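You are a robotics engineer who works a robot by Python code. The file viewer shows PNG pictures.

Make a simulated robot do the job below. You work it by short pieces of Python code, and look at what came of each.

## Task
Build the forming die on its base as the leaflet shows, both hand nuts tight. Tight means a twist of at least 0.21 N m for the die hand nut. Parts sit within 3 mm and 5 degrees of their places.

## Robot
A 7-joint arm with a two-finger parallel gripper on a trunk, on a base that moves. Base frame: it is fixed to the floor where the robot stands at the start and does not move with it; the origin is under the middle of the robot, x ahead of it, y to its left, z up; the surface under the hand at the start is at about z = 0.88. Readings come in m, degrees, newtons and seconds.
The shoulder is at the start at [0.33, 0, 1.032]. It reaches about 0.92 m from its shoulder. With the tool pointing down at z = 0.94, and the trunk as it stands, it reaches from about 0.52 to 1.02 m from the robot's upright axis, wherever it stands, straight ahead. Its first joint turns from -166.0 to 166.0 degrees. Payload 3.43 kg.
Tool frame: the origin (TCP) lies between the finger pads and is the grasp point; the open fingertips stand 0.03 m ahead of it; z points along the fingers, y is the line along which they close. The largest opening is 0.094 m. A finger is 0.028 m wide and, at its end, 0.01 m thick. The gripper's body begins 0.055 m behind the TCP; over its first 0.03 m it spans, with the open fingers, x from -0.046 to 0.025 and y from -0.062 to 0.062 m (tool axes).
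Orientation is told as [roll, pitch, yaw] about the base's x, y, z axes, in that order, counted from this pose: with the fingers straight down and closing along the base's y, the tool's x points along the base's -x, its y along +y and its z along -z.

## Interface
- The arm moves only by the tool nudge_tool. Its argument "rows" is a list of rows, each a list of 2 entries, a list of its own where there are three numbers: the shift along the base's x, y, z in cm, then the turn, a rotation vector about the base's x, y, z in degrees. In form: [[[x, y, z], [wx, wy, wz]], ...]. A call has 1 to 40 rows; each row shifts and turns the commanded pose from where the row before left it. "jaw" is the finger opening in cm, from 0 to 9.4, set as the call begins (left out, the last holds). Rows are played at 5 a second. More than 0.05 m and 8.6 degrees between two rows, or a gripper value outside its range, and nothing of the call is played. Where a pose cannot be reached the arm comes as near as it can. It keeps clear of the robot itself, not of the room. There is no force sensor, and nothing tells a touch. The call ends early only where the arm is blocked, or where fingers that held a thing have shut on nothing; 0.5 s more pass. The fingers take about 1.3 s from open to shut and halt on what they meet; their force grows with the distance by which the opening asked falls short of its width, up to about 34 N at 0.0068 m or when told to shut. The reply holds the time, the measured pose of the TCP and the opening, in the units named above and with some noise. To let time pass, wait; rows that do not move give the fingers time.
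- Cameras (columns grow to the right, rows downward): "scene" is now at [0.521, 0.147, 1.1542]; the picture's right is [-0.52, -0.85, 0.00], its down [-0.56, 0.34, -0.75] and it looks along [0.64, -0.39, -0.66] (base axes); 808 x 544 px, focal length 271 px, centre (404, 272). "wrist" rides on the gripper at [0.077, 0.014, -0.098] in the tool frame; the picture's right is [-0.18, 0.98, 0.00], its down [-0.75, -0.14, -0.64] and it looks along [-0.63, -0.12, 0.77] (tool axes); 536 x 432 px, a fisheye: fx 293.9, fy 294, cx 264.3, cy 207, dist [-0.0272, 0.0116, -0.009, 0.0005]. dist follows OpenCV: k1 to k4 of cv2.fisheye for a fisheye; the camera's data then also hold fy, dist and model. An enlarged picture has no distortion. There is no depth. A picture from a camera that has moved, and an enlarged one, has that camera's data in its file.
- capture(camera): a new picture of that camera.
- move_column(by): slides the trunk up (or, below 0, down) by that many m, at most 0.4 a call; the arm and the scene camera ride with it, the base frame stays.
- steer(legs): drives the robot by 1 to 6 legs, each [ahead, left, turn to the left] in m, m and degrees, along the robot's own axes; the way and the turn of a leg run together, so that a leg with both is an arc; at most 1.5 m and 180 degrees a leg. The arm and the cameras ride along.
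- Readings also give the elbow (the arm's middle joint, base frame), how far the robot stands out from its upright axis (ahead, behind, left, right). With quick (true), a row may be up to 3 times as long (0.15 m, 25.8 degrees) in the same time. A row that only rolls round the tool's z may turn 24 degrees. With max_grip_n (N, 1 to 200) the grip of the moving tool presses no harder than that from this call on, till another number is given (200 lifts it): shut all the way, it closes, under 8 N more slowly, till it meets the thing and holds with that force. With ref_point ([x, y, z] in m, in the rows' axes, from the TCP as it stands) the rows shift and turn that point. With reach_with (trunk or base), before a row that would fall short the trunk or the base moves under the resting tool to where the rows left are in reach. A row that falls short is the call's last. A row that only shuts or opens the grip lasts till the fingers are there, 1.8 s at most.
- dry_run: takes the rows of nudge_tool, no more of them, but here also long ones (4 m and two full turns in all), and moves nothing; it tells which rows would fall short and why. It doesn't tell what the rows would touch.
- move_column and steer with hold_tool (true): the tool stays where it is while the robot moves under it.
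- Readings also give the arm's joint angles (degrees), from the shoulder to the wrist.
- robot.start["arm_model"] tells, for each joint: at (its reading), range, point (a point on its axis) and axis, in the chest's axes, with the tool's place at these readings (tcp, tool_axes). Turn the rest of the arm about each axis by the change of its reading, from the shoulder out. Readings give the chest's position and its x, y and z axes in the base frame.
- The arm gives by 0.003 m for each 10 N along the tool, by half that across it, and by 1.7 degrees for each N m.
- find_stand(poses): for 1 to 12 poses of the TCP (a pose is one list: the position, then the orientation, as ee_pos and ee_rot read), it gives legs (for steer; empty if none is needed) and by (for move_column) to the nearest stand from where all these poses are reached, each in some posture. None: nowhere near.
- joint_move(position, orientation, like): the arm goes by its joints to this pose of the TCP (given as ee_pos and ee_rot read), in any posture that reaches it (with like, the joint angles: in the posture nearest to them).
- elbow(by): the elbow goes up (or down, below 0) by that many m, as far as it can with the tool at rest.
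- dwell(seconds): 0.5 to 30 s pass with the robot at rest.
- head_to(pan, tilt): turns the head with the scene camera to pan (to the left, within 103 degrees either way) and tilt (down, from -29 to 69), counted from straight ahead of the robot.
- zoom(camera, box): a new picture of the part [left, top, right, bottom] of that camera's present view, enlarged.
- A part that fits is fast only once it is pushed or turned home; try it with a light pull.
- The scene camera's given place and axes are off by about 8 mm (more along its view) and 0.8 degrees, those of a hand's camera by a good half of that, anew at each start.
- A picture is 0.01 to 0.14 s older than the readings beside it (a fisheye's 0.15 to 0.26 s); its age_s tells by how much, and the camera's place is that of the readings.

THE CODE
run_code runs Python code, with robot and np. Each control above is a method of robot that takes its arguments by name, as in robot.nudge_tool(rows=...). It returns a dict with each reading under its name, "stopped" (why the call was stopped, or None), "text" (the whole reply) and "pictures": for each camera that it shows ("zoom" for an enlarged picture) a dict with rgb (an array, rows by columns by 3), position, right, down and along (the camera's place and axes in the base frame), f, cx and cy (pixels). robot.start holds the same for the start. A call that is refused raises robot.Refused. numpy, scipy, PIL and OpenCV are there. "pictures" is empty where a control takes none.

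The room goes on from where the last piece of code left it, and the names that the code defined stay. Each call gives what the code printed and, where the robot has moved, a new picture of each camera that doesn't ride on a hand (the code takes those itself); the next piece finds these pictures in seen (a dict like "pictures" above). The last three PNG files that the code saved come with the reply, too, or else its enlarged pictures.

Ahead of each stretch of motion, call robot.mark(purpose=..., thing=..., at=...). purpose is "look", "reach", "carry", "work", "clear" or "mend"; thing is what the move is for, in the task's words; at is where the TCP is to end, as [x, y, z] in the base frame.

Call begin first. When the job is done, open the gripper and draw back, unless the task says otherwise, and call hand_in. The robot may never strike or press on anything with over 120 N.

Request:
begin()

```text
The code runs in /workdir/runs/start0.
t: 0.0
ee_pos: [0.6249, -0.2023, 1.1831]
ee_rot: [0.1, 0.0, 0.0]
grip_width: 0.0942
joint angles: [-22.4, 119.2, 59.6, 91.8, -123.7, -115.2, -85.2]
elbow: [0.6333, 0.0918, 1.2305]
trunk travel left (down, up): [-0.227, 0.383]
robot x, y, heading: [0.0027, 0.0011, -0.0]
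stands out: [0.741, 0.45, 0.324, 0.343]
chest position: [0.3306, 0.0005, 1.0316]
chest axes: [[1.0, 0.0, -0.0002], [0.0, 1.0, 0.0], [0.0002, 0.0, 1.0]]
head pan, tilt: [-31.4, 41.0]
at 0 s; pictures: scene
```

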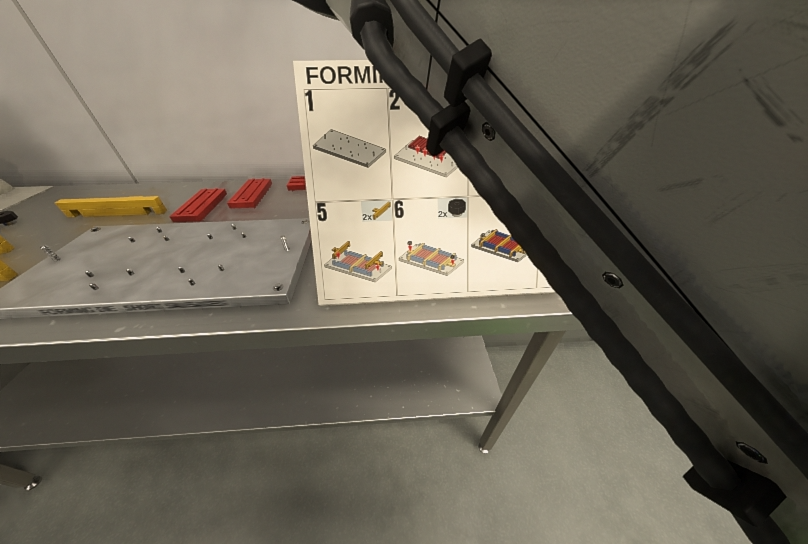

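```python
import json
from PIL import Image
print({k:v for k,v in robot.start.items() if k not in('pictures',)})
def save(p,name):
    Image.fromarray(np.asarray(p['rgb']).astype(np.uint8)).save(name)
r=robot.capture(camera='wrist')
print(r['text'])
p=r['pictures']['wrist']
print({k:v for k,v in p.items() if k!='rgb'})
save(p,'w0.png')
r=robot.zoom(camera='scene',box=[280,50,560,320])
print(r['text'])
save(r['pictures']['zoom'],'z0.png')
print({k:v for k,v in r['pictures']['zoom'].items() if k!='rgb'})
```

```text
{'stopped': None, 'text': 't: 0.0\nee_pos: [0.6249, -0.2023, 1.1831]\nee_rot: [0.1, 0.0, 0.0]\ngrip_width: 0.0942\njoint angles: [-22.4, 119.2, 59.6, 91.8, -123.7, -115.2, -85.2]\nelbow: [0.6333, 0.0918, 1.2305]\ntrunk travel left (down, up): [-0.227, 0.383]\nrobot x, y, heading: [0.0027, 0.0011, -0.0]\nstands out: [0.741, 0.45, 0.324, 0.343]\nchest position: [0.3306, 0.0005, 1.0316]\nchest axes: [[1.0, 0.0, -0.0002], [0.0, 1.0, 0.0], [0.0002, 0.0, 1.0]]\nhead pan, tilt: [-31.4, 41.0]', 't': 0.0, 'ee_pos': [0.6249, -0.2023, 1.1831], 'ee_rot': [0.1, 0.0, 0.0], 'grip_width': 0.0942, 'joint angles': [-22.4, 119.2, 59.6, 91.8, -123.7, -115.2, -85.2], 'elbow': [0.6333, 0.0918, 1.2305], 'trunk travel left (down, up)': [-0.227, 0.383], 'robot x, y, heading': [0.0027, 0.0011, -0.0], 'stands out': [0.741, 0.45, 0.324, 0.343], 'chest position': [0.3306, 0.0005, 1.0316], 'chest axes': [[1.0, 0.0, -0.0002], [0.0, 1.0, 0.0], [0.0002, 0.0, 1.0]], 'head pan, tilt': [-31.4, 41.0], 'arm_model': {'at': [-22.45, 119.23, 59.63, 91.84, -123.71, -115.17, -85.24], 'range': [[-164.0, 164.0], [-66.0, 124.0], [-147.0, 147.0], [2.0, 147.0], [-164.0, 164.0], [-115.0, 115.0], [-172.0, 172.0]], 'point': [[-0.0002, 0.0, 0.1003], [-0.0002, 0.0, 0.0003], [0.0896, 0.0371, 0.0547], [0.3028, 0.0902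, 0.1981], [0.3411, 0.0066, 0.2617], [0.2935, -0.2005, 0.3568], [0.2935, -0.2005, 0.2868]], 'axis': [[0.0002, 0.0, -1.0], [0.3819, -0.9242, 0.0001], [0.8064, 0.3332, 0.4885], [0.5826, -0.3063, -0.7528], [0.0752, -0.902, 0.4252], [-0.9965, -0.0832, -0.0001], [0.0001, 0.0, -1.0]], 'slides': [False, False, False, False, False, False, False], 'tcp': [0.2935, -0.2005, 0.1518], 'tool_axes': [[-1.0, -0.0001, -0.0001], [-0.0001, 1.0, 0.0], [0.0001, 0.0, -1.0]]}}
taken
{'position': array([ 0.5465, -0.1867,  1.28  ]), 'right': array([0.1836, 0.983 , 0.001 ]), 'down': array([ 0.7542, -0.1415,  0.6413]), 'along': array([ 0.6305, -0.117 , -0.7673]), 'f': 293.9, 'cx': 264.3, 'cy': 207.0, 'fy': 294.0, 'dist': array([-0.0272,  0.0116, -0.009 ,  0.0005]), 'model': 'fisheye', 'age_s': 0.2}
2.01 times; it has an f, cx and cy of its own
{'position': array([0.521 , 0.147 , 1.1542]), 'right': array([-5.206e-01, -8.538e-01,  1.000e-04]), 'down': array([-0.56  ,  0.3414, -0.7549]), 'along': array([ 0.6445, -0.3931, -0.6559]), 'f': 545.6, 'cx': 371.8, 'cy': 447.3, 'age_s': 0.103}
at 0 s; pictures: w0.png, z0.png
```

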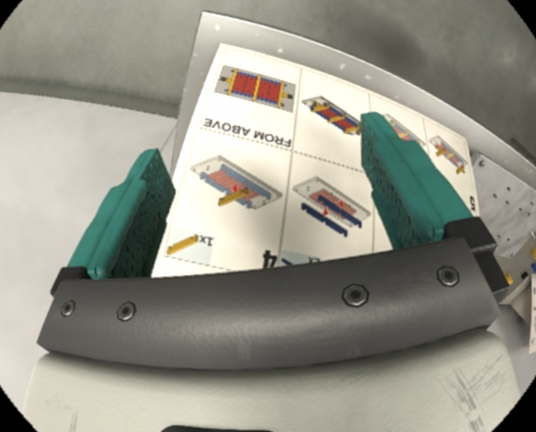

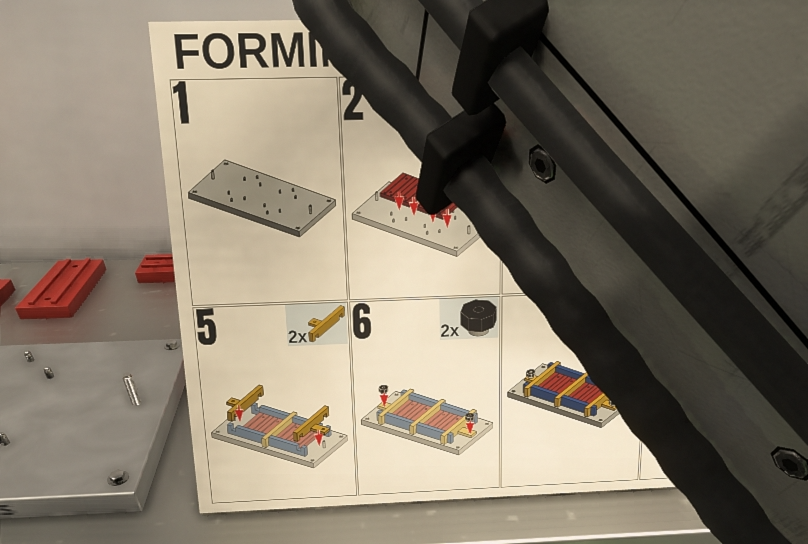

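```python
S0=robot.start['pictures']['scene']
def zoom(cam,box,name):
    r=robot.zoom(camera=cam,box=list(box)); p=r['pictures']['zoom']; save(p,name); return p
zl1=zoom('scene',[305,105,465,195],'z1.png')
zl2=zoom('scene',[310,195,470,295],'z2.png')
zl3=zoom('scene',[455,215,545,275],'z3.png')
```

```text
at 0 s; pictures: z1.png, z2.png, z3.png
```

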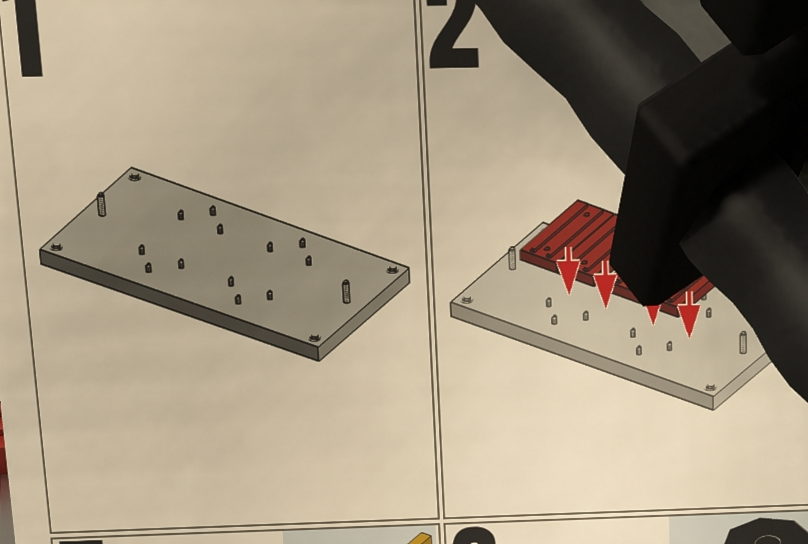

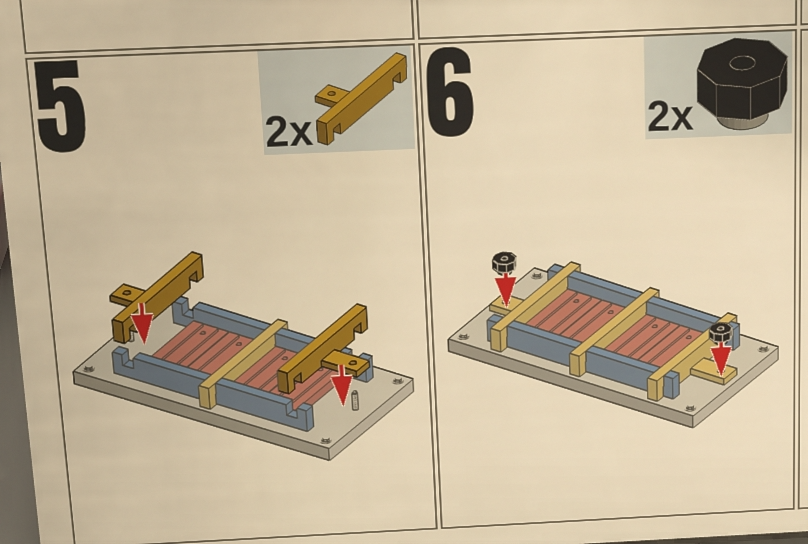

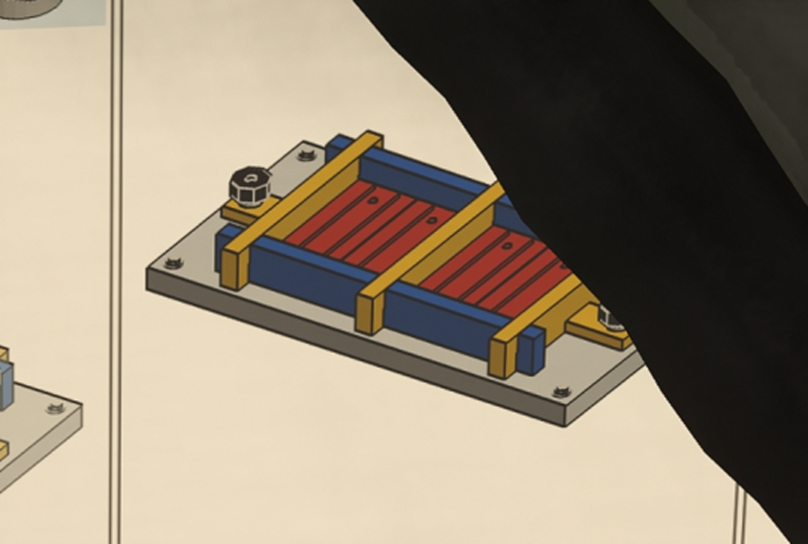

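```python
def zoomr(cam,box,name):
    p=zoom(cam,box,name); Image.fromarray(np.asarray(p['rgb']).astype(np.uint8)).rotate(180).resize((1072,864),Image.LANCZOS).save(name); return p
a=zoomr('wrist',[205,50,305,130],'z1.png')
b=zoomr('wrist',[160,140,300,265],'z2.png')
c=zoomr('wrist',[275,165,385,265],'z3.png')
print({k:v for k,v in a.items() if k!='rgb'}, a['rgb'].shape)
```

```text
{'position': array([ 0.5465, -0.1867,  1.28  ]), 'right': array([0.1836, 0.983 , 0.001 ]), 'down': array([ 0.7542, -0.1415,  0.6413]), 'along': array([ 0.6305, -0.117 , -0.7673]), 'f': 1391.5, 'cx': 318.8, 'cy': 876.8, 'age_s': 0.2} (536, 536, 3)
at 0 s; pictures: z1.png, z2.png, z3.png
```

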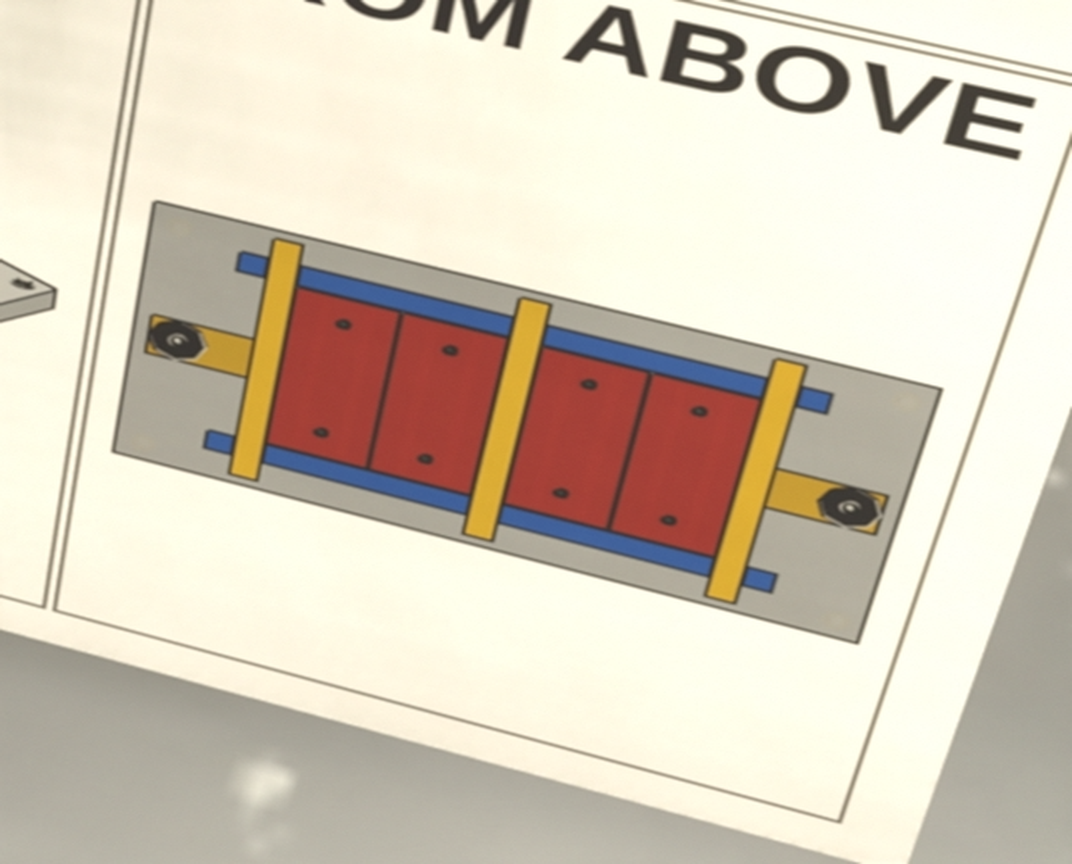

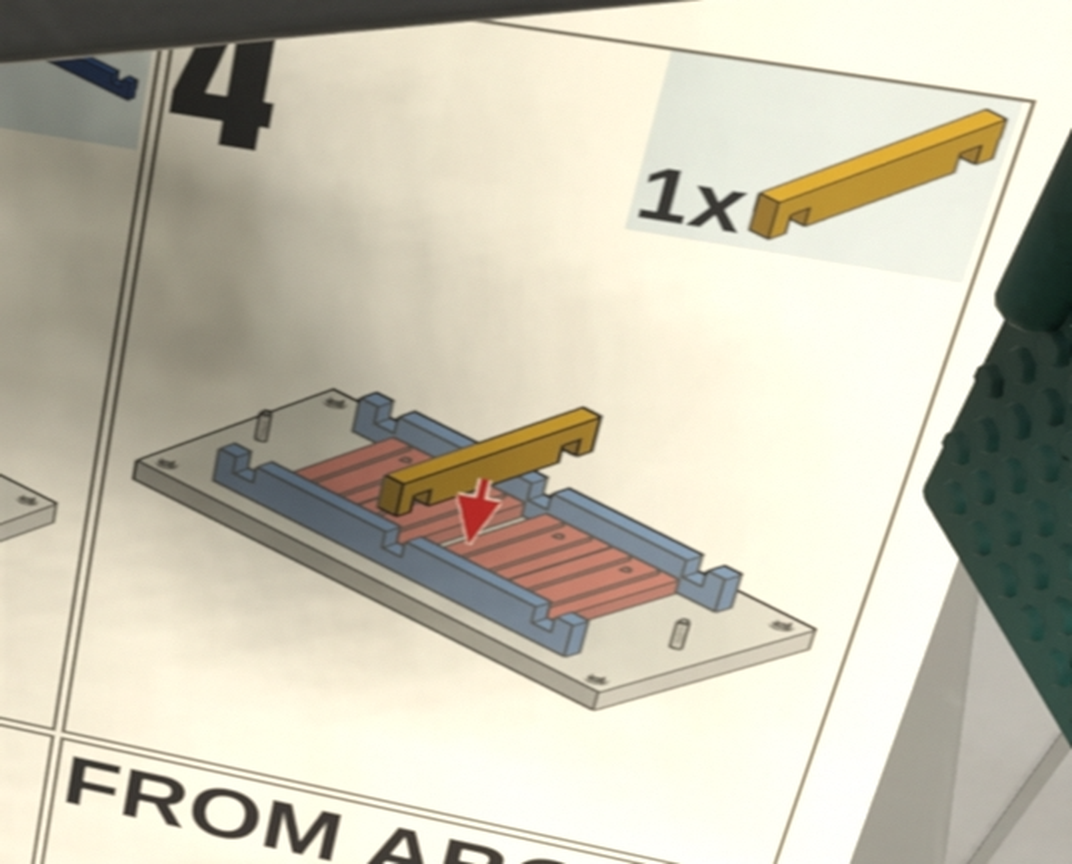

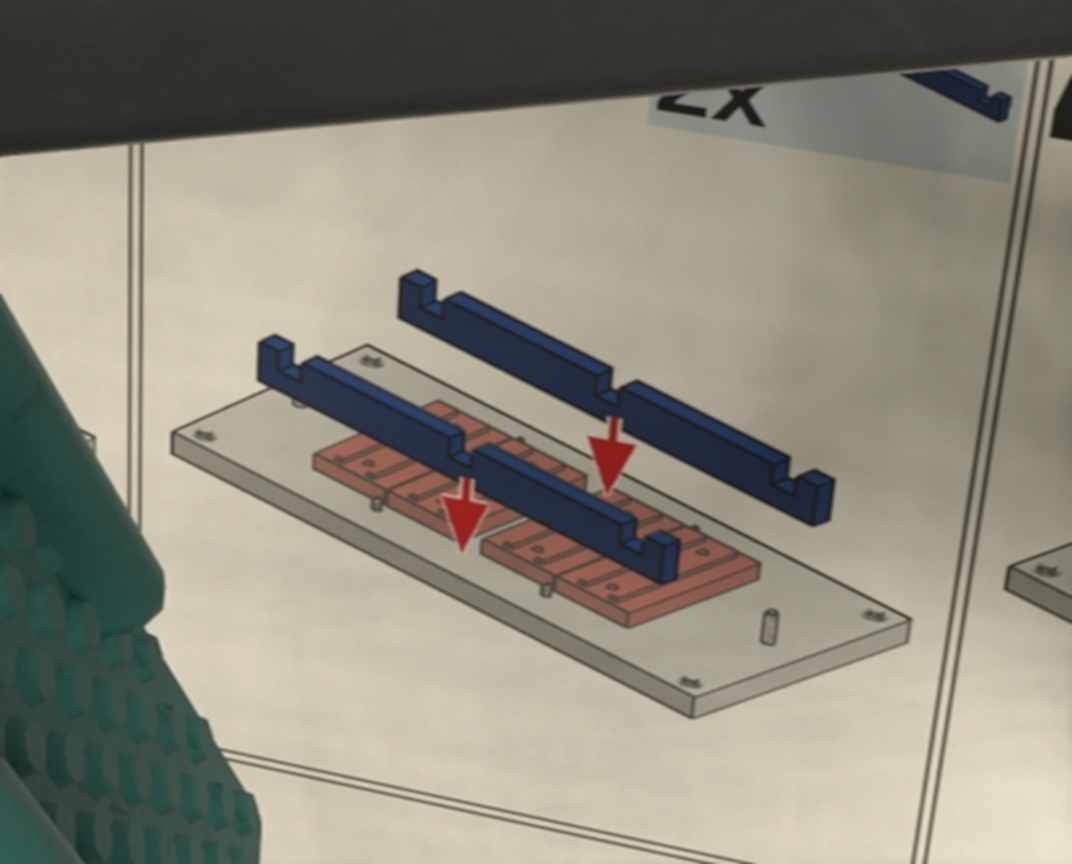

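```python
LA,LB,LC=a,b,c
robot.mark(purpose='look',thing='die parts and base',at=[0.625,-0.202,1.183])
r=robot.head_to(pan=10,tilt=41)
print(r['text'])
S1=r['pictures']['scene']
print({k:v for k,v in S1.items() if k!='rgb'})
```

```text
t: 1.5
ee_pos: [0.6249, -0.2023, 1.1831]
ee_rot: [0.1, 0.0, 0.0]
grip_width: 0.0942
joint angles: [-22.5, 119.2, 59.6, 91.8, -123.7, -115.2, -85.2]
elbow: [0.6333, 0.0918, 1.2305]
trunk travel left (down, up): [-0.227, 0.383]
robot x, y, heading: [0.0027, 0.0011, -0.0]
stands out: [0.741, 0.45, 0.324, 0.343]
chest position: [0.3306, 0.0005, 1.0316]
chest axes: [[1.0, 0.0, -0.0002], [0.0, 1.0, 0.0], [0.0002, 0.0, 1.0]]
head pan, tilt: [10.0, 41.0]
Traceback (most recent call last):
  File "code4", line 5, in <module>
    S1=r['pictures']['scene']
       ~~~~~~~~~~~~~^^^^^^^^^
KeyError: 'scene'
at 1 s; pictures: scene
```

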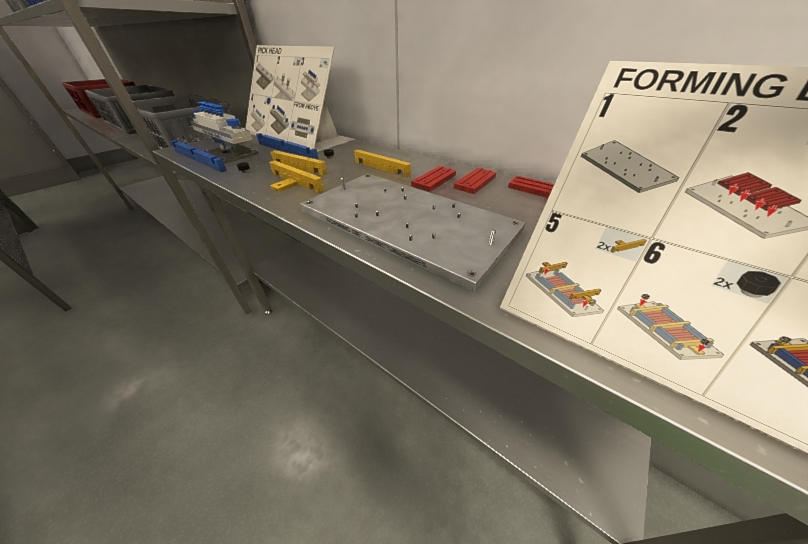

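```python
S1=seen['scene']
print({k:v for k,v in S1.items() if k!='rgb'})
Z1a=zoom('scene',[160,90,350,218],'z1.png')
Z1b=zoom('scene',[290,140,560,300],'z2.png')
Z1c=zoom('scene',[660,90,808,260],'z3.png')
```

```text
{'position': array([0.5331, 0.211 , 1.1542]), 'right': array([ 0.1734, -0.9848,  0.    ]), 'down': array([-0.6459, -0.1137, -0.7549]), 'along': array([ 0.7434,  0.1309, -0.6559]), 'f': 270.8, 'cx': 404.0, 'cy': 272.0, 'age_s': 0.086}
at 1 s; pictures: z1.png, z2.png, z3.png
```

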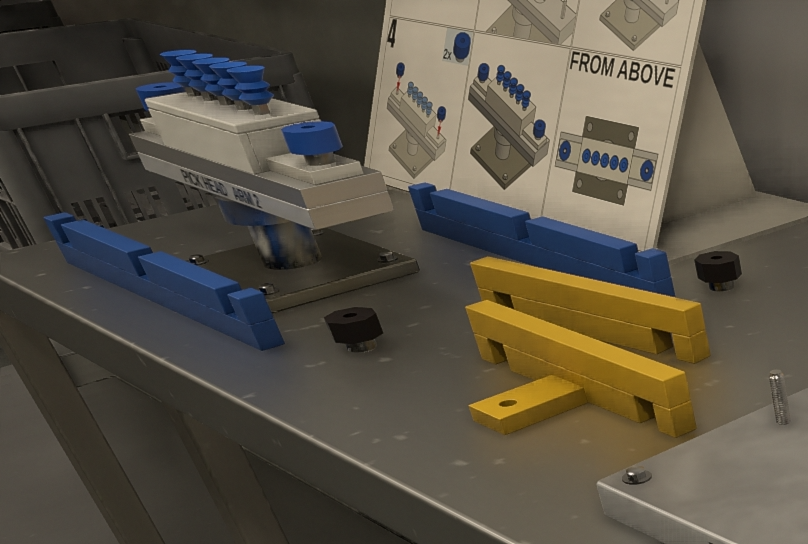

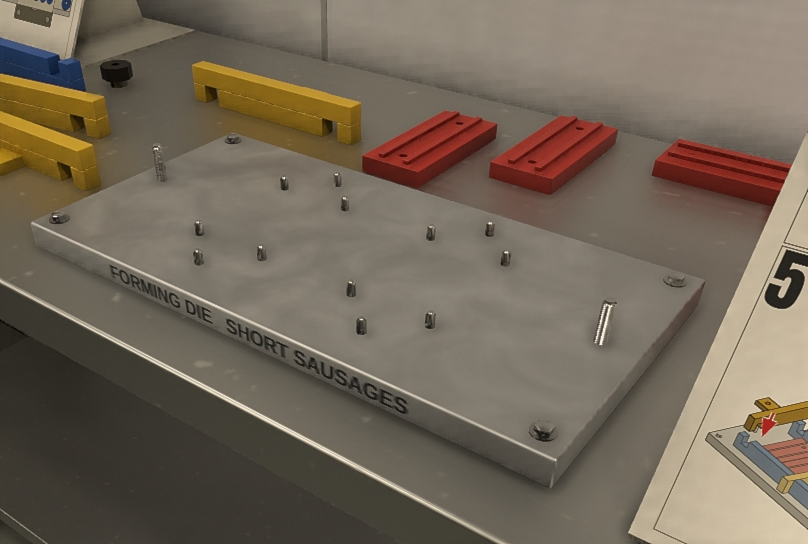

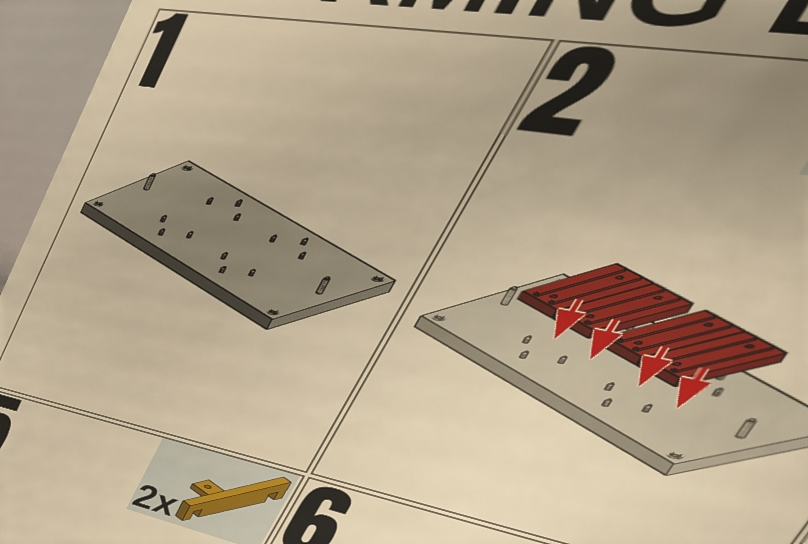

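```python
import cv2
from scipy.spatial.transform import Rotation as Rot
from scipy.optimize import least_squares
np.set_printoptions(precision=4,suppress=True,linewidth=150)
def ray(p,u,v):
    if p.get('model')=='fisheye':
        K=np.array([[p['f'],0,p['cx']],[0,p['fy'],p['cy']],[0,0,1]])
        x,y=cv2.fisheye.undistortPoints(np.array([[[u,v]]],float),K,np.array(p['dist']))[0,0]
    else:
        x=(u-p['cx'])/p['f']; y=(v-p['cy'])/p['f']
    return x*np.array(p['right'])+y*np.array(p['down'])+np.array(p['along'])
def bp(p,u,v,z):
    d=ray(p,u,v); o=np.array(p['position']); return o+d*(z-o[2])/d[2]
def proj(p,X):
    X=np.atleast_2d(X)-np.array(p['position'])
    c=np.stack([X@p['right'],X@p['down'],X@p['along']],1)
    if p.get('model')=='fisheye':
        r=np.hypot(c[:,0],c[:,1]); th=np.arctan2(r,c[:,2]); k=p['dist']
        td=th*(1+k[0]*th**2+k[1]*th**4+k[2]*th**6+k[3]*th**8)
        return np.stack([p['cx']+p['f']*td*c[:,0]/r,p['cy']+p['fy']*td*c[:,1]/r],1)
    return np.stack([p['cx']+p['f']*c[:,0]/c[:,2],p['cy']+p['f']*c[:,1]/c[:,2]],1)
print('table edge',[bp(S1,*q,0.88) for q in [(155,152),(400,274),(807,497)]],bp(S0,0,347,.88),bp(S0,570,313,.88))
print('base',[bp(Z1b,*q,0.90) for q in [(32,223),(556,459),(704,281),(235,131)]],bp(Z1b,552,488,.88))
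print('leaflet',bp(S1,501,308,.88),bp(S1,807,455,.88))
print('reds',[bp(Z1b,*q,0.895) for q in [(430,140),(555,145),(740,165)]])
print('yellow',bp(Z1b,275,83,.92),bp(Z1a,585,283,.92),bp(Z1a,575,338,.92))
print('blue',bp(Z1a,58,217,.91),bp(Z1a,248,293,.91),bp(Z1a,420,186,.91),bp(Z1a,653,252,.91))
print('nuts',bp(Z1a,352,314,.905),bp(Z1a,717,257,.905))
print('back',bp(S1,400,152,.88),bp(S1,550,180,.88))
```

```text
table edge [array([1.2755, 1.1383, 0.88  ]), array([0.8382, 0.2709, 0.88  ]), array([ 0.6324, -0.0944,  0.88  ])] [0.9223 0.4561 0.88  ] [ 0.6067 -0.1609  0.88  ]
base [array([0.9922, 0.5035, 0.9   ]), array([0.8167, 0.1611, 0.9   ]), array([0.9922, 0.0693, 0.9   ]), array([1.1741, 0.413 , 0.9   ])] [0.8182 0.1595 0.88  ]
leaflet [0.794  0.1251 0.88  ] [ 0.666  -0.1209  0.88  ]
reds [array([1.1956, 0.2533, 0.895 ]), array([1.2028, 0.1521, 0.895 ]), array([1.1874, 0.0112, 0.895 ])]
yellow [1.2352 0.3926 0.92  ] [1.1993 0.6079 0.92  ] [1.1139 0.5712 0.92  ]
blue [1.2956 1.0706 0.91  ] [1.174  0.8229 0.91  ] [1.4179 0.8584 0.91  ] [1.2943 0.6088 0.91  ]
nuts [1.1644 0.7472 0.905 ] [1.3073 0.5693 0.905 ]
back [1.4094 0.3781 0.88  ] [ 1.2582 -0.0371  0.88  ]
at 1 s; pictures: none, as the robot has not moved
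```

```python
TH=np.radians(-27.3)
U=np.array([np.cos(TH),np.sin(TH),0]);V=np.array([-np.sin(TH),np.cos(TH),0]);Zv=np.array([0,0,1.])
def W(u,v,z): return u*U+v*V+z*Zv
def T(X): X=np.array(X); return np.stack([X@U,X@V,X@Zv],-1)
AM=robot.start['arm_model']
def fk(q):
    R=np.eye(3);t=np.zeros(3);pts=[]
    for i in range(7):
        a=np.array(AM['axis'][i]);a/=np.linalg.norm(a);p=np.array(AM['point'][i])
        pts.append(R@p+t)
        Ri=Rot.from_rotvec(a*np.radians(q[i]-AM['at'][i])).as_matrix()
        t=t+R@(p-Ri@p);R=R@Ri
    return R@np.array(AM['tcp'])+t,R@np.array(AM['tool_axes']).T,np.array(pts)
print(fk([0]*7))
poses=[list(W(*q[:3]))+[0,0,q[3]-27.3] for q in [(0.75,0.71,0.94,0),(0.68,0.71,.94,90),(1.05,0.554,.915,90),(0.663,1.41,.92,90),(0.87,1.27,.92,90)]]
print(robot.find_stand(poses=poses)['text'])
a=zoom('wrist',[440,130,536,300],'z1.png')
a=zoom('scene',[400,140,560,220],'z2.png')
a=zoom('scene',[0,0,400,270],'z3.png')
```

```text
(array([ 0.0001, -0.0647, -0.9047]), array([[-1.    ,  0.0001,  0.0005],
       [ 0.0001,  1.    , -0.    ],
       [-0.0005, -0.    , -1.    ]]), array([[-0.0002,  0.    ,  0.1003],
       [-0.0002,  0.    ,  0.0003],
       [-0.0002, -0.    , -0.1111],
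       [ 0.0374, -0.    , -0.3707],
       [-0.0001, -0.0001, -0.4761],
       [-0.    , -0.0647, -0.6997],
       [ 0.    , -0.0647, -0.7697]]))
legs: [[0.6, 0.525, 0.0]]
by: 0.0
at 1 s; pictures: scene, z1.png, z2.png, z3.png
```

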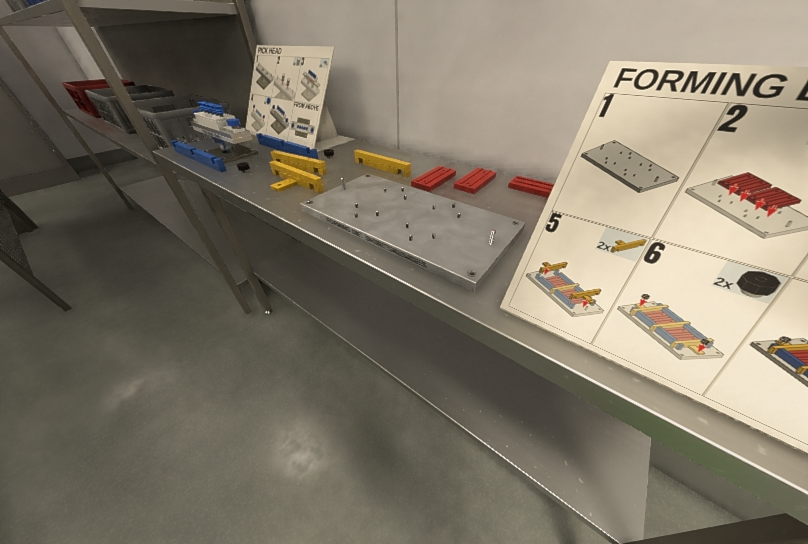

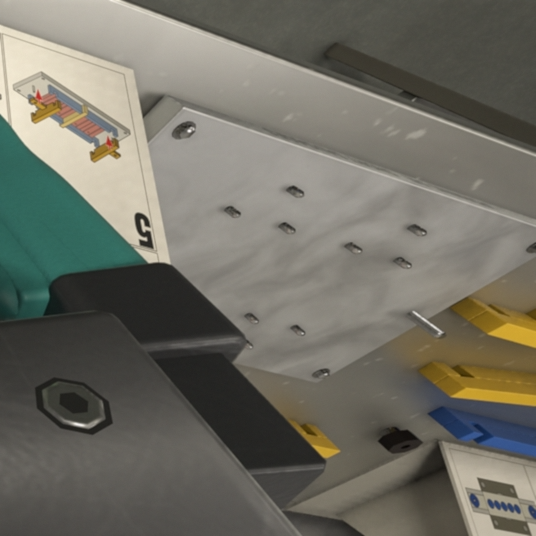

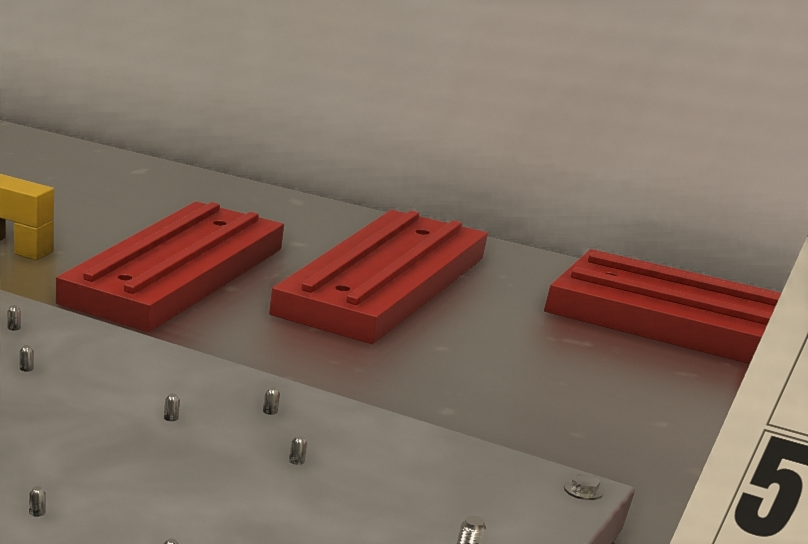

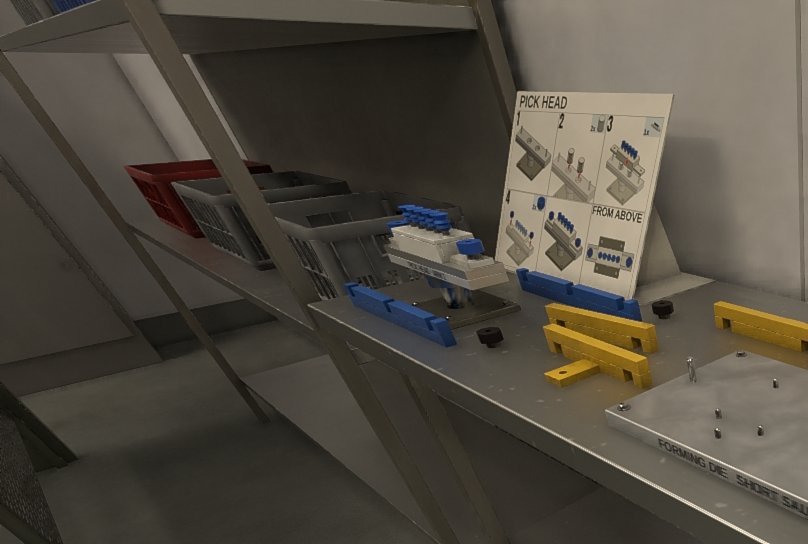

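```python
robot.mark(purpose='reach',thing='working height over the die base',at=[0.625,-0.202,1.41])
r=robot.move_column(by=0.23)
print(r['text'])
```

```text
t: 4.9
ee_pos: [0.6247, -0.2012, 1.4116]
ee_rot: [0.1, 0.0, 0.0]
grip_width: 0.0942
joint angles: [-22.4, 119.1, 59.6, 92.0, -123.6, -115.2, -85.4]
elbow: [0.6315, 0.089, 1.4591]
trunk travel left (down, up): [-0.457, 0.153]
robot x, y, heading: [0.0027, 0.0011, -0.0]
stands out: [0.741, 0.45, 0.324, 0.343]
chest position: [0.3311, -0.0001, 1.2614]
chest axes: [[1.0, 0.0, -0.0002], [0.0, 1.0, 0.0], [0.0002, 0.0, 1.0]]
head pan, tilt: [10.0, 41.0]
at 5 s; pictures: scene
```

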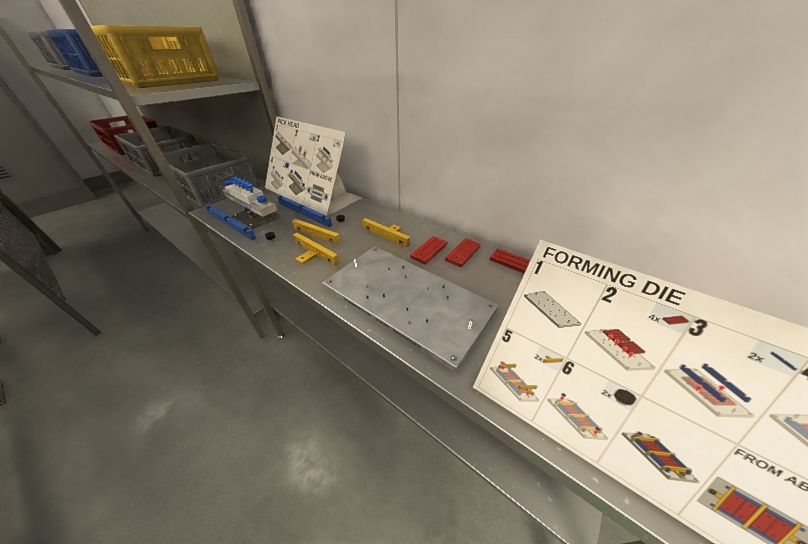

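```python
S2=seen['scene']
Z2a=zoom('scene',[310,220,530,375],'z1.png')
Z2b=zoom('scene',[575,280,760,430],'z2.png')
Z2c=zoom('scene',[190,160,360,275],'z3.png')
W2=robot.capture(camera='wrist')['pictures']['wrist']; save(W2,'w0.png')
robot.mark(purpose='look',thing='floor on the way to the die base',at=[0.625,-0.202,1.41])
r=robot.head_to(pan=70,tilt=60)
```

```text
at 7 s; pictures: scene, z2.png, z3.png, w0.png
```

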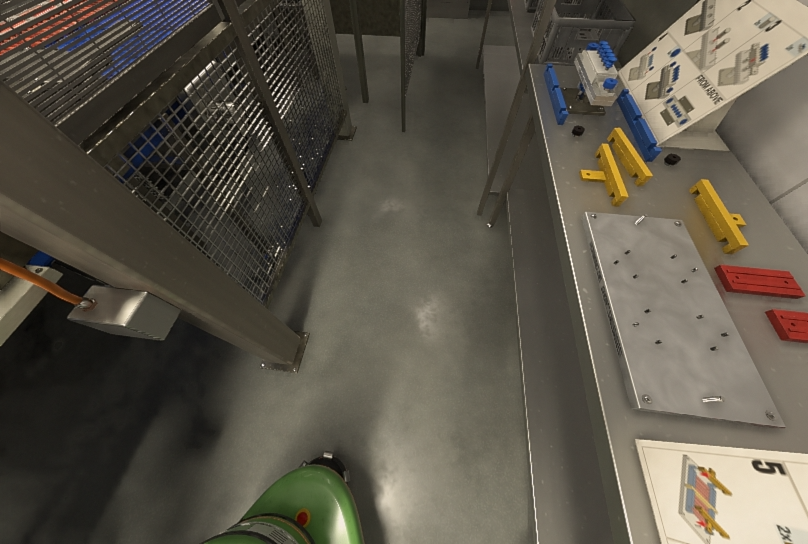

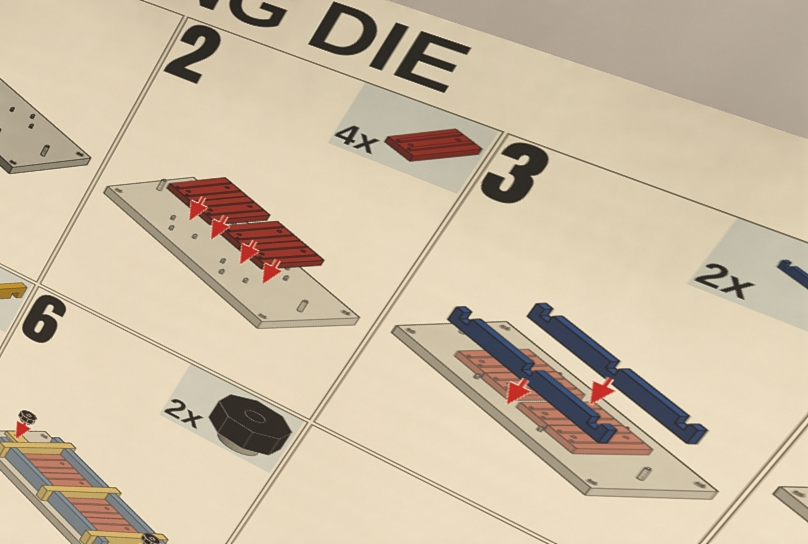

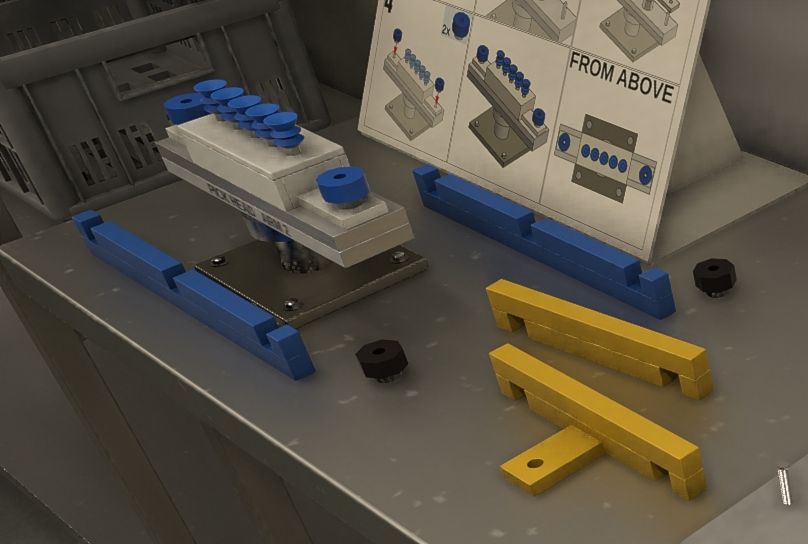

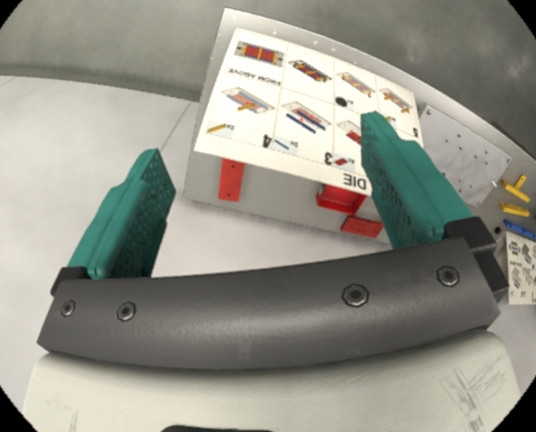

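```python
S3=seen['scene']
print({k:v for k,v in S3.items() if k!='rgb'})
for n,q in dict(post1=(298,372),post1b=(309,333),post1c=(262,367),post2=(320,226),post3=(353,140),post4=(404,131),leg=(490,227),shelfleg=(479,214)).items():
    print(n,T(bp(S3,*q,0)))
for z in (0.1,0.2,0.3):
    print('base',z,[bp(S3,*q,z) for q in [(328,453),(348,475),(364,540),(290,472),(203,543)]])
print('edge',T(bp(S3,528,65,.88)),T(bp(S3,628,540,.88)))
Zw1=zoom('wrist',[180,130,290,215],'z1.png')
Zw2=zoom('wrist',[295,165,405,250],'z2.png')
Z3=zoom('scene',[0,100,400,400],'z3.png')
print('red4',T(bp(W2,231,180,.895)),'other',T(bp(W2,340,198,.9)),'red3',T(bp(W2,362,226,.895)), 'corner',T(bp(W2,184,197,.88)),T(bp(W2,224,9,.88)))
```

```text
{'position': array([0.4671, 0.2626, 1.3572]), 'right': array([ 0.939 , -0.344 , -0.0002]), 'down': array([-0.2977, -0.8123, -0.5016]), 'along': array([ 0.1724,  0.4711, -0.8651]), 'f': 270.8, 'cx': 404.0, 'cy': 272.0, 'age_s': 0.091}
post1 [-0.237   0.6179  0.    ]
post1b [-0.2419  0.8091  0.    ]
post1c [-0.4163  0.6184  0.    ]
post2 [-0.3824  1.5001  0.    ]
post3 [-0.3667  2.3997  0.    ]
post4 [0.0269 2.5704 0.    ]
leg [0.7013 1.6281 0.    ]
shelfleg [0.6328 1.7303 0.    ]
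base 0.1 [array([0.1632, 0.2885, 0.1   ]), array([0.219, 0.195, 0.1  ]), array([0.2262, 0.0022, 0.1   ]), array([0.0166, 0.2789, 0.1   ]), array([-0.2894,  0.1831,  0.1   ])]
base 0.2 [array([0.1874, 0.2864, 0.2   ]), array([0.2387, 0.2004, 0.2   ]), array([0.2453, 0.0229, 0.2   ]), array([0.0524, 0.2776, 0.2   ]), array([-0.2292,  0.1894,  0.2   ])]
base 0.3 [array([0.2116, 0.2844, 0.3   ]), array([0.2584, 0.2058, 0.3   ]), array([0.2645, 0.0436, 0.3   ]), array([0.0882, 0.2763, 0.3   ]), array([-0.169 ,  0.1957,  0.3   ])]
edge [0.6006 1.6472 0.88  ] [0.5977 0.3605 0.88  ]
red4 [1.0031 0.1252 0.895 ] other [0.9719 0.4176 0.9   ] red3 [1.052  0.5355 0.895 ] corner [1.1059 0.0109 0.88  ] [0.6026 0.0095 0.88  ]
at 7 s; pictures: z1.png, z2.png, z3.png
```

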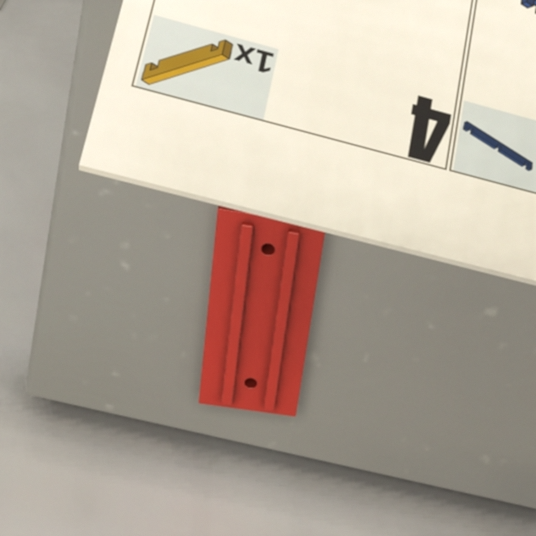

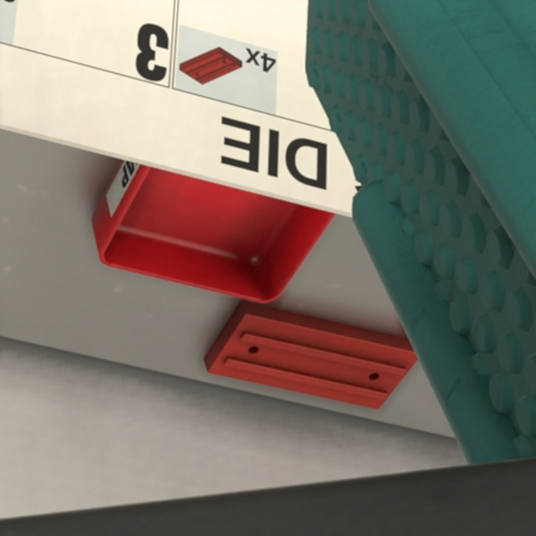

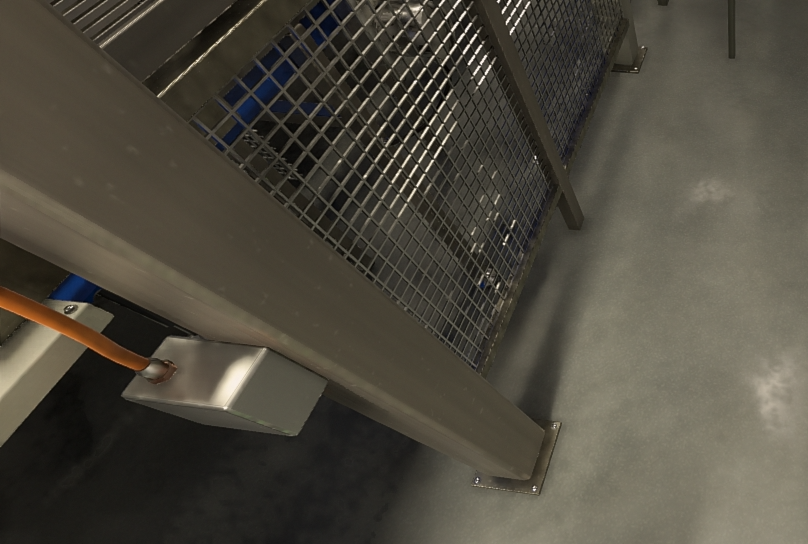

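```python
Z3b=zoom('scene',[570,190,808,440],'z1.png')
Z3c=zoom('scene',[530,20,770,260],'z2.png')
r=robot.head_to(pan=103,tilt=69)
```

```text
at 8 s; pictures: scene, z1.png, z2.png
```

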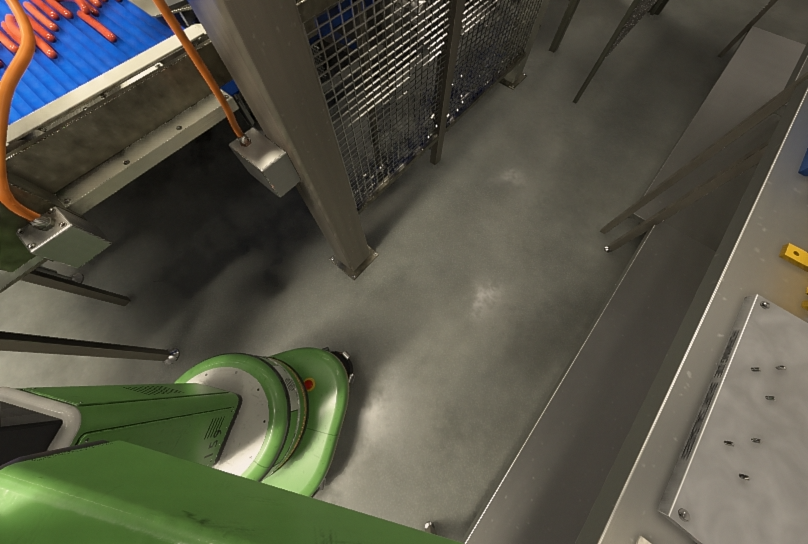

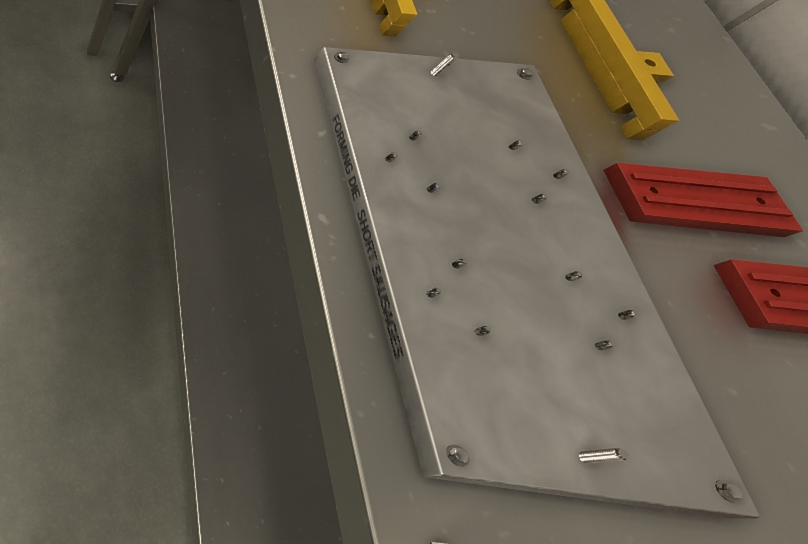

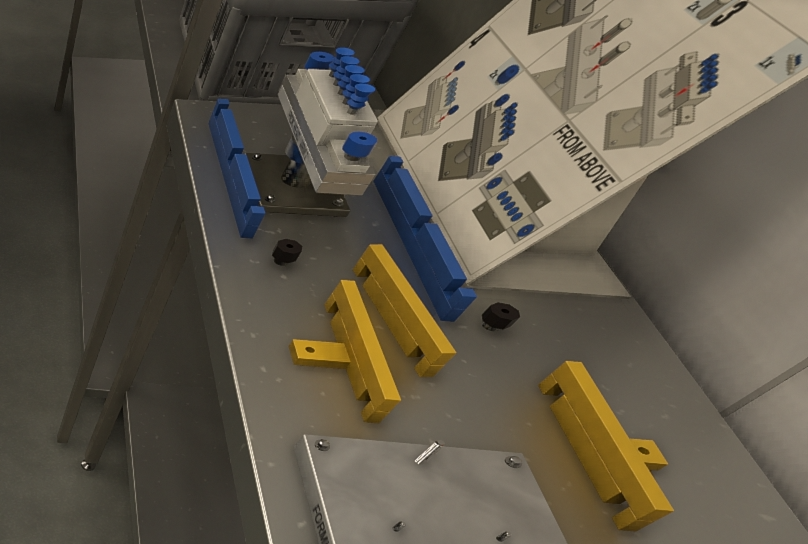

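```python
S4=seen['scene']
def tri(obs):
    A=np.zeros((3,3));b=np.zeros(3)
    for p,u,v in obs:
        d=ray(p,u,v);d/=np.linalg.norm(d);M=np.eye(3)-np.outer(d,d);A+=M;b+=M@np.array(p['position'])
    X=np.linalg.solve(A,b)
    return X,[float(np.round(np.linalg.norm(proj(p,X)[0]-[u,v]),1)) for p,u,v in obs]
def pt(n,obs):
    X,e=tri(obs);print(n,T(X),e);return X
lt=pt('leaflet top left',[(S0,293,61),(S1,610,61),(S2,540,240)])
print('top right',T(bp(Zw1,79,167,lt[2])))
pt('leaflet bottom left',[(S0,319,305),(S1,501,308),(S2,473,387),(S3,636,439)])
pt('base corner',[(Z1b,556,459),(Z3b,441,475)])
pt('base corner',[(Z1b,704,281),(Z3b,758,516)])
pt('pick nut',[(Z1a,310,126),(Z2c,342,175),(Z3c,362,140)])
pt('pick corner near',[(Z1a,306,210),(Z2c,338,250),(Z3c,324,184)])
pt('pick corner far',[(Z1a,388,192),(Z2c,411,228),(Z3c,372,186)])
pt('pick corner near left',[(Z1a,131,140),(Z2c,157,147),(Z3c,279,82)])
pt('blue1 r',[(Z1a,248,293),(Z2c,285,334),(Z3c,255,212)])
pt('blue1 l',[(Z1a,58,217),(Z2c,86,214),(Z3c,222,102)])
pt('blue2 r',[(Z1a,653,252),(Z2c,656,273),(Z3c,464,293)])
pt('blue2 l',[(Z1a,420,186),(Z2c,425,171),(Z3c,393,160)])
pt('leaf2 br',[(Z2c,653,261),(Z3c,472,285)])
pt('leaf2 bl',[(Z1a,366,173),(Z2c,359,130),(Z3c,382,124)])
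pt('leaf2 tr',[(S1,334,46),(S2,345,132)])
pt('leaf2 tl',[(S1,256,45),(S2,276,117)])
for n,q in dict(post1=(355,279),post1b=(379,254),post1c=(331,258),leg=(172,357),tleg=(430,527)).items():
    print(n,T(bp(S4,*q,0)))
pt('switch box',[(S3,68,319),(S4,229,145)])
pt('switch box2',[(S3,178,311),(S4,300,180)])
print(robot.find_stand(poses=[list(W(*q[:3]))+[0,0,q[3]-27.3] for q in [(1.0,0.125,0.915,0),(1.05,0.54,.915,90),(0.74,0.8,.93,0),(0.74,0.62,.93,0),(0.94,.77,.915,0)]])['text'])
```

```text
leaflet top left [0.8094 0.4768 1.1327] [4.4, 2.9, 1.7]
top right [0.7994 0.0449 1.1327]
leaflet bottom left [0.6625 0.477  0.8619] [4.3, 2.0, 0.5, 6.2]
base corner [0.6344 0.5147 0.9145] [5.8, 4.9]
base corner [0.8483 0.5181 0.9003] [3.1, 3.8]
pick nut [0.766  1.3403 0.9746] [6.0, 7.1, 7.2]
pick corner near [0.7372 1.3194 0.9333] [2.7, 4.2, 3.7]
pick corner far [0.7889 1.3084 0.9361] [2.8, 6.3, 3.8]
pick corner near left [0.7363 1.587  0.9379] [7.5, 8.7, 8.5]
blue1 r [0.6787 1.3207 0.8925] [8.1, 8.1, 7.8]
blue1 l [0.6803 1.6362 0.8877] [5.0, 8.4, 5.3]
blue2 r [0.8945 1.1745 0.894 ] [6.5, 6.9, 9.4]
blue2 l [0.8934 1.4747 0.8926] [4.8, 7.2, 6.2]
leaf2 br [0.9781 1.2879 0.8316] [3.6, 2.4]
leaf2 bl [0.9253 1.6285 0.8756] [2.7, 0.6, 2.5]
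leaf2 tr [1.0747 1.2216 1.1337] [0.1, 0.1]
leaf2 tl [1.0694 1.6315 1.1316] [0.1, 0.1]
post1 [-0.2439  0.6218  0.    ]
post1b [-0.2447  0.8115  0.    ]
post1c [-0.428   0.6249  0.    ]
leg [-0.634  -0.2245  0.    ]
tleg [0.6962 0.0693 0.    ]
switch box [-0.5458  0.5754  0.7318] [0.9, 0.7]
switch box2 [-0.3215  0.6374  0.6974] [0.0, 0.0]
legs: [[0.375, 0.0, 0.0]]
by: 0.0
at 8 s; pictures: scene
```

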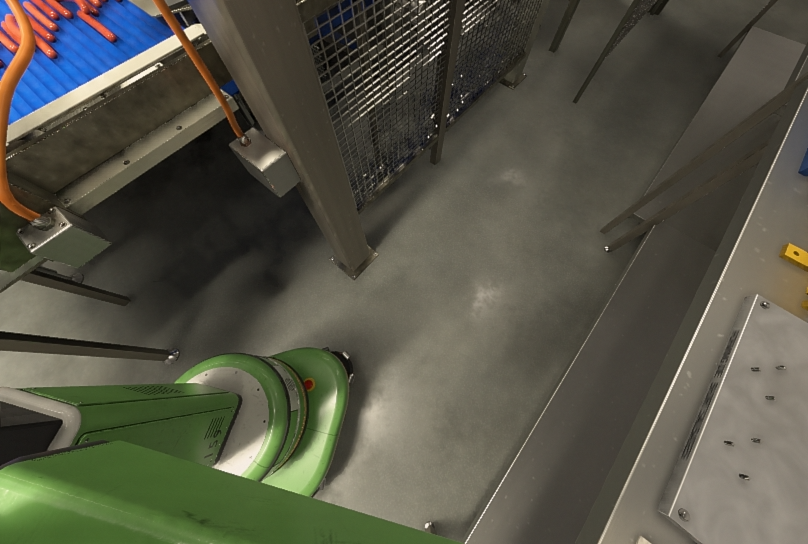

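```python
robot.mark(purpose='reach',thing='red die plates',at=[0.958,-0.07,1.41])
r=robot.head_to(pan=-15,tilt=58)
r=robot.steer(legs=[[0.33,0.13,0]])
print(r['text'])
```

```text
t: 13.7
ee_pos: [0.9532, -0.0685, 1.4126]
ee_rot: [0.0, 0.1, 0.2]
grip_width: 0.0942
joint angles: [-22.4, 119.1, 59.6, 91.9, -123.6, -115.2, -85.4]
elbow: [0.9614, 0.2221, 1.4609]
trunk travel left (down, up): [-0.457, 0.153]
robot x, y, heading: [0.3299, 0.1316, 0.2]
stands out: [0.741, 0.45, 0.301, 0.329]
chest position: [0.6596, 0.1322, 1.2612]
chest axes: [[1.0, 0.0031, 0.0], [-0.0031, 1.0, 0.0], [0.0, 0.0, 1.0]]
head pan, tilt: [-15.0, 58.1]
at 14 s; pictures: scene
```

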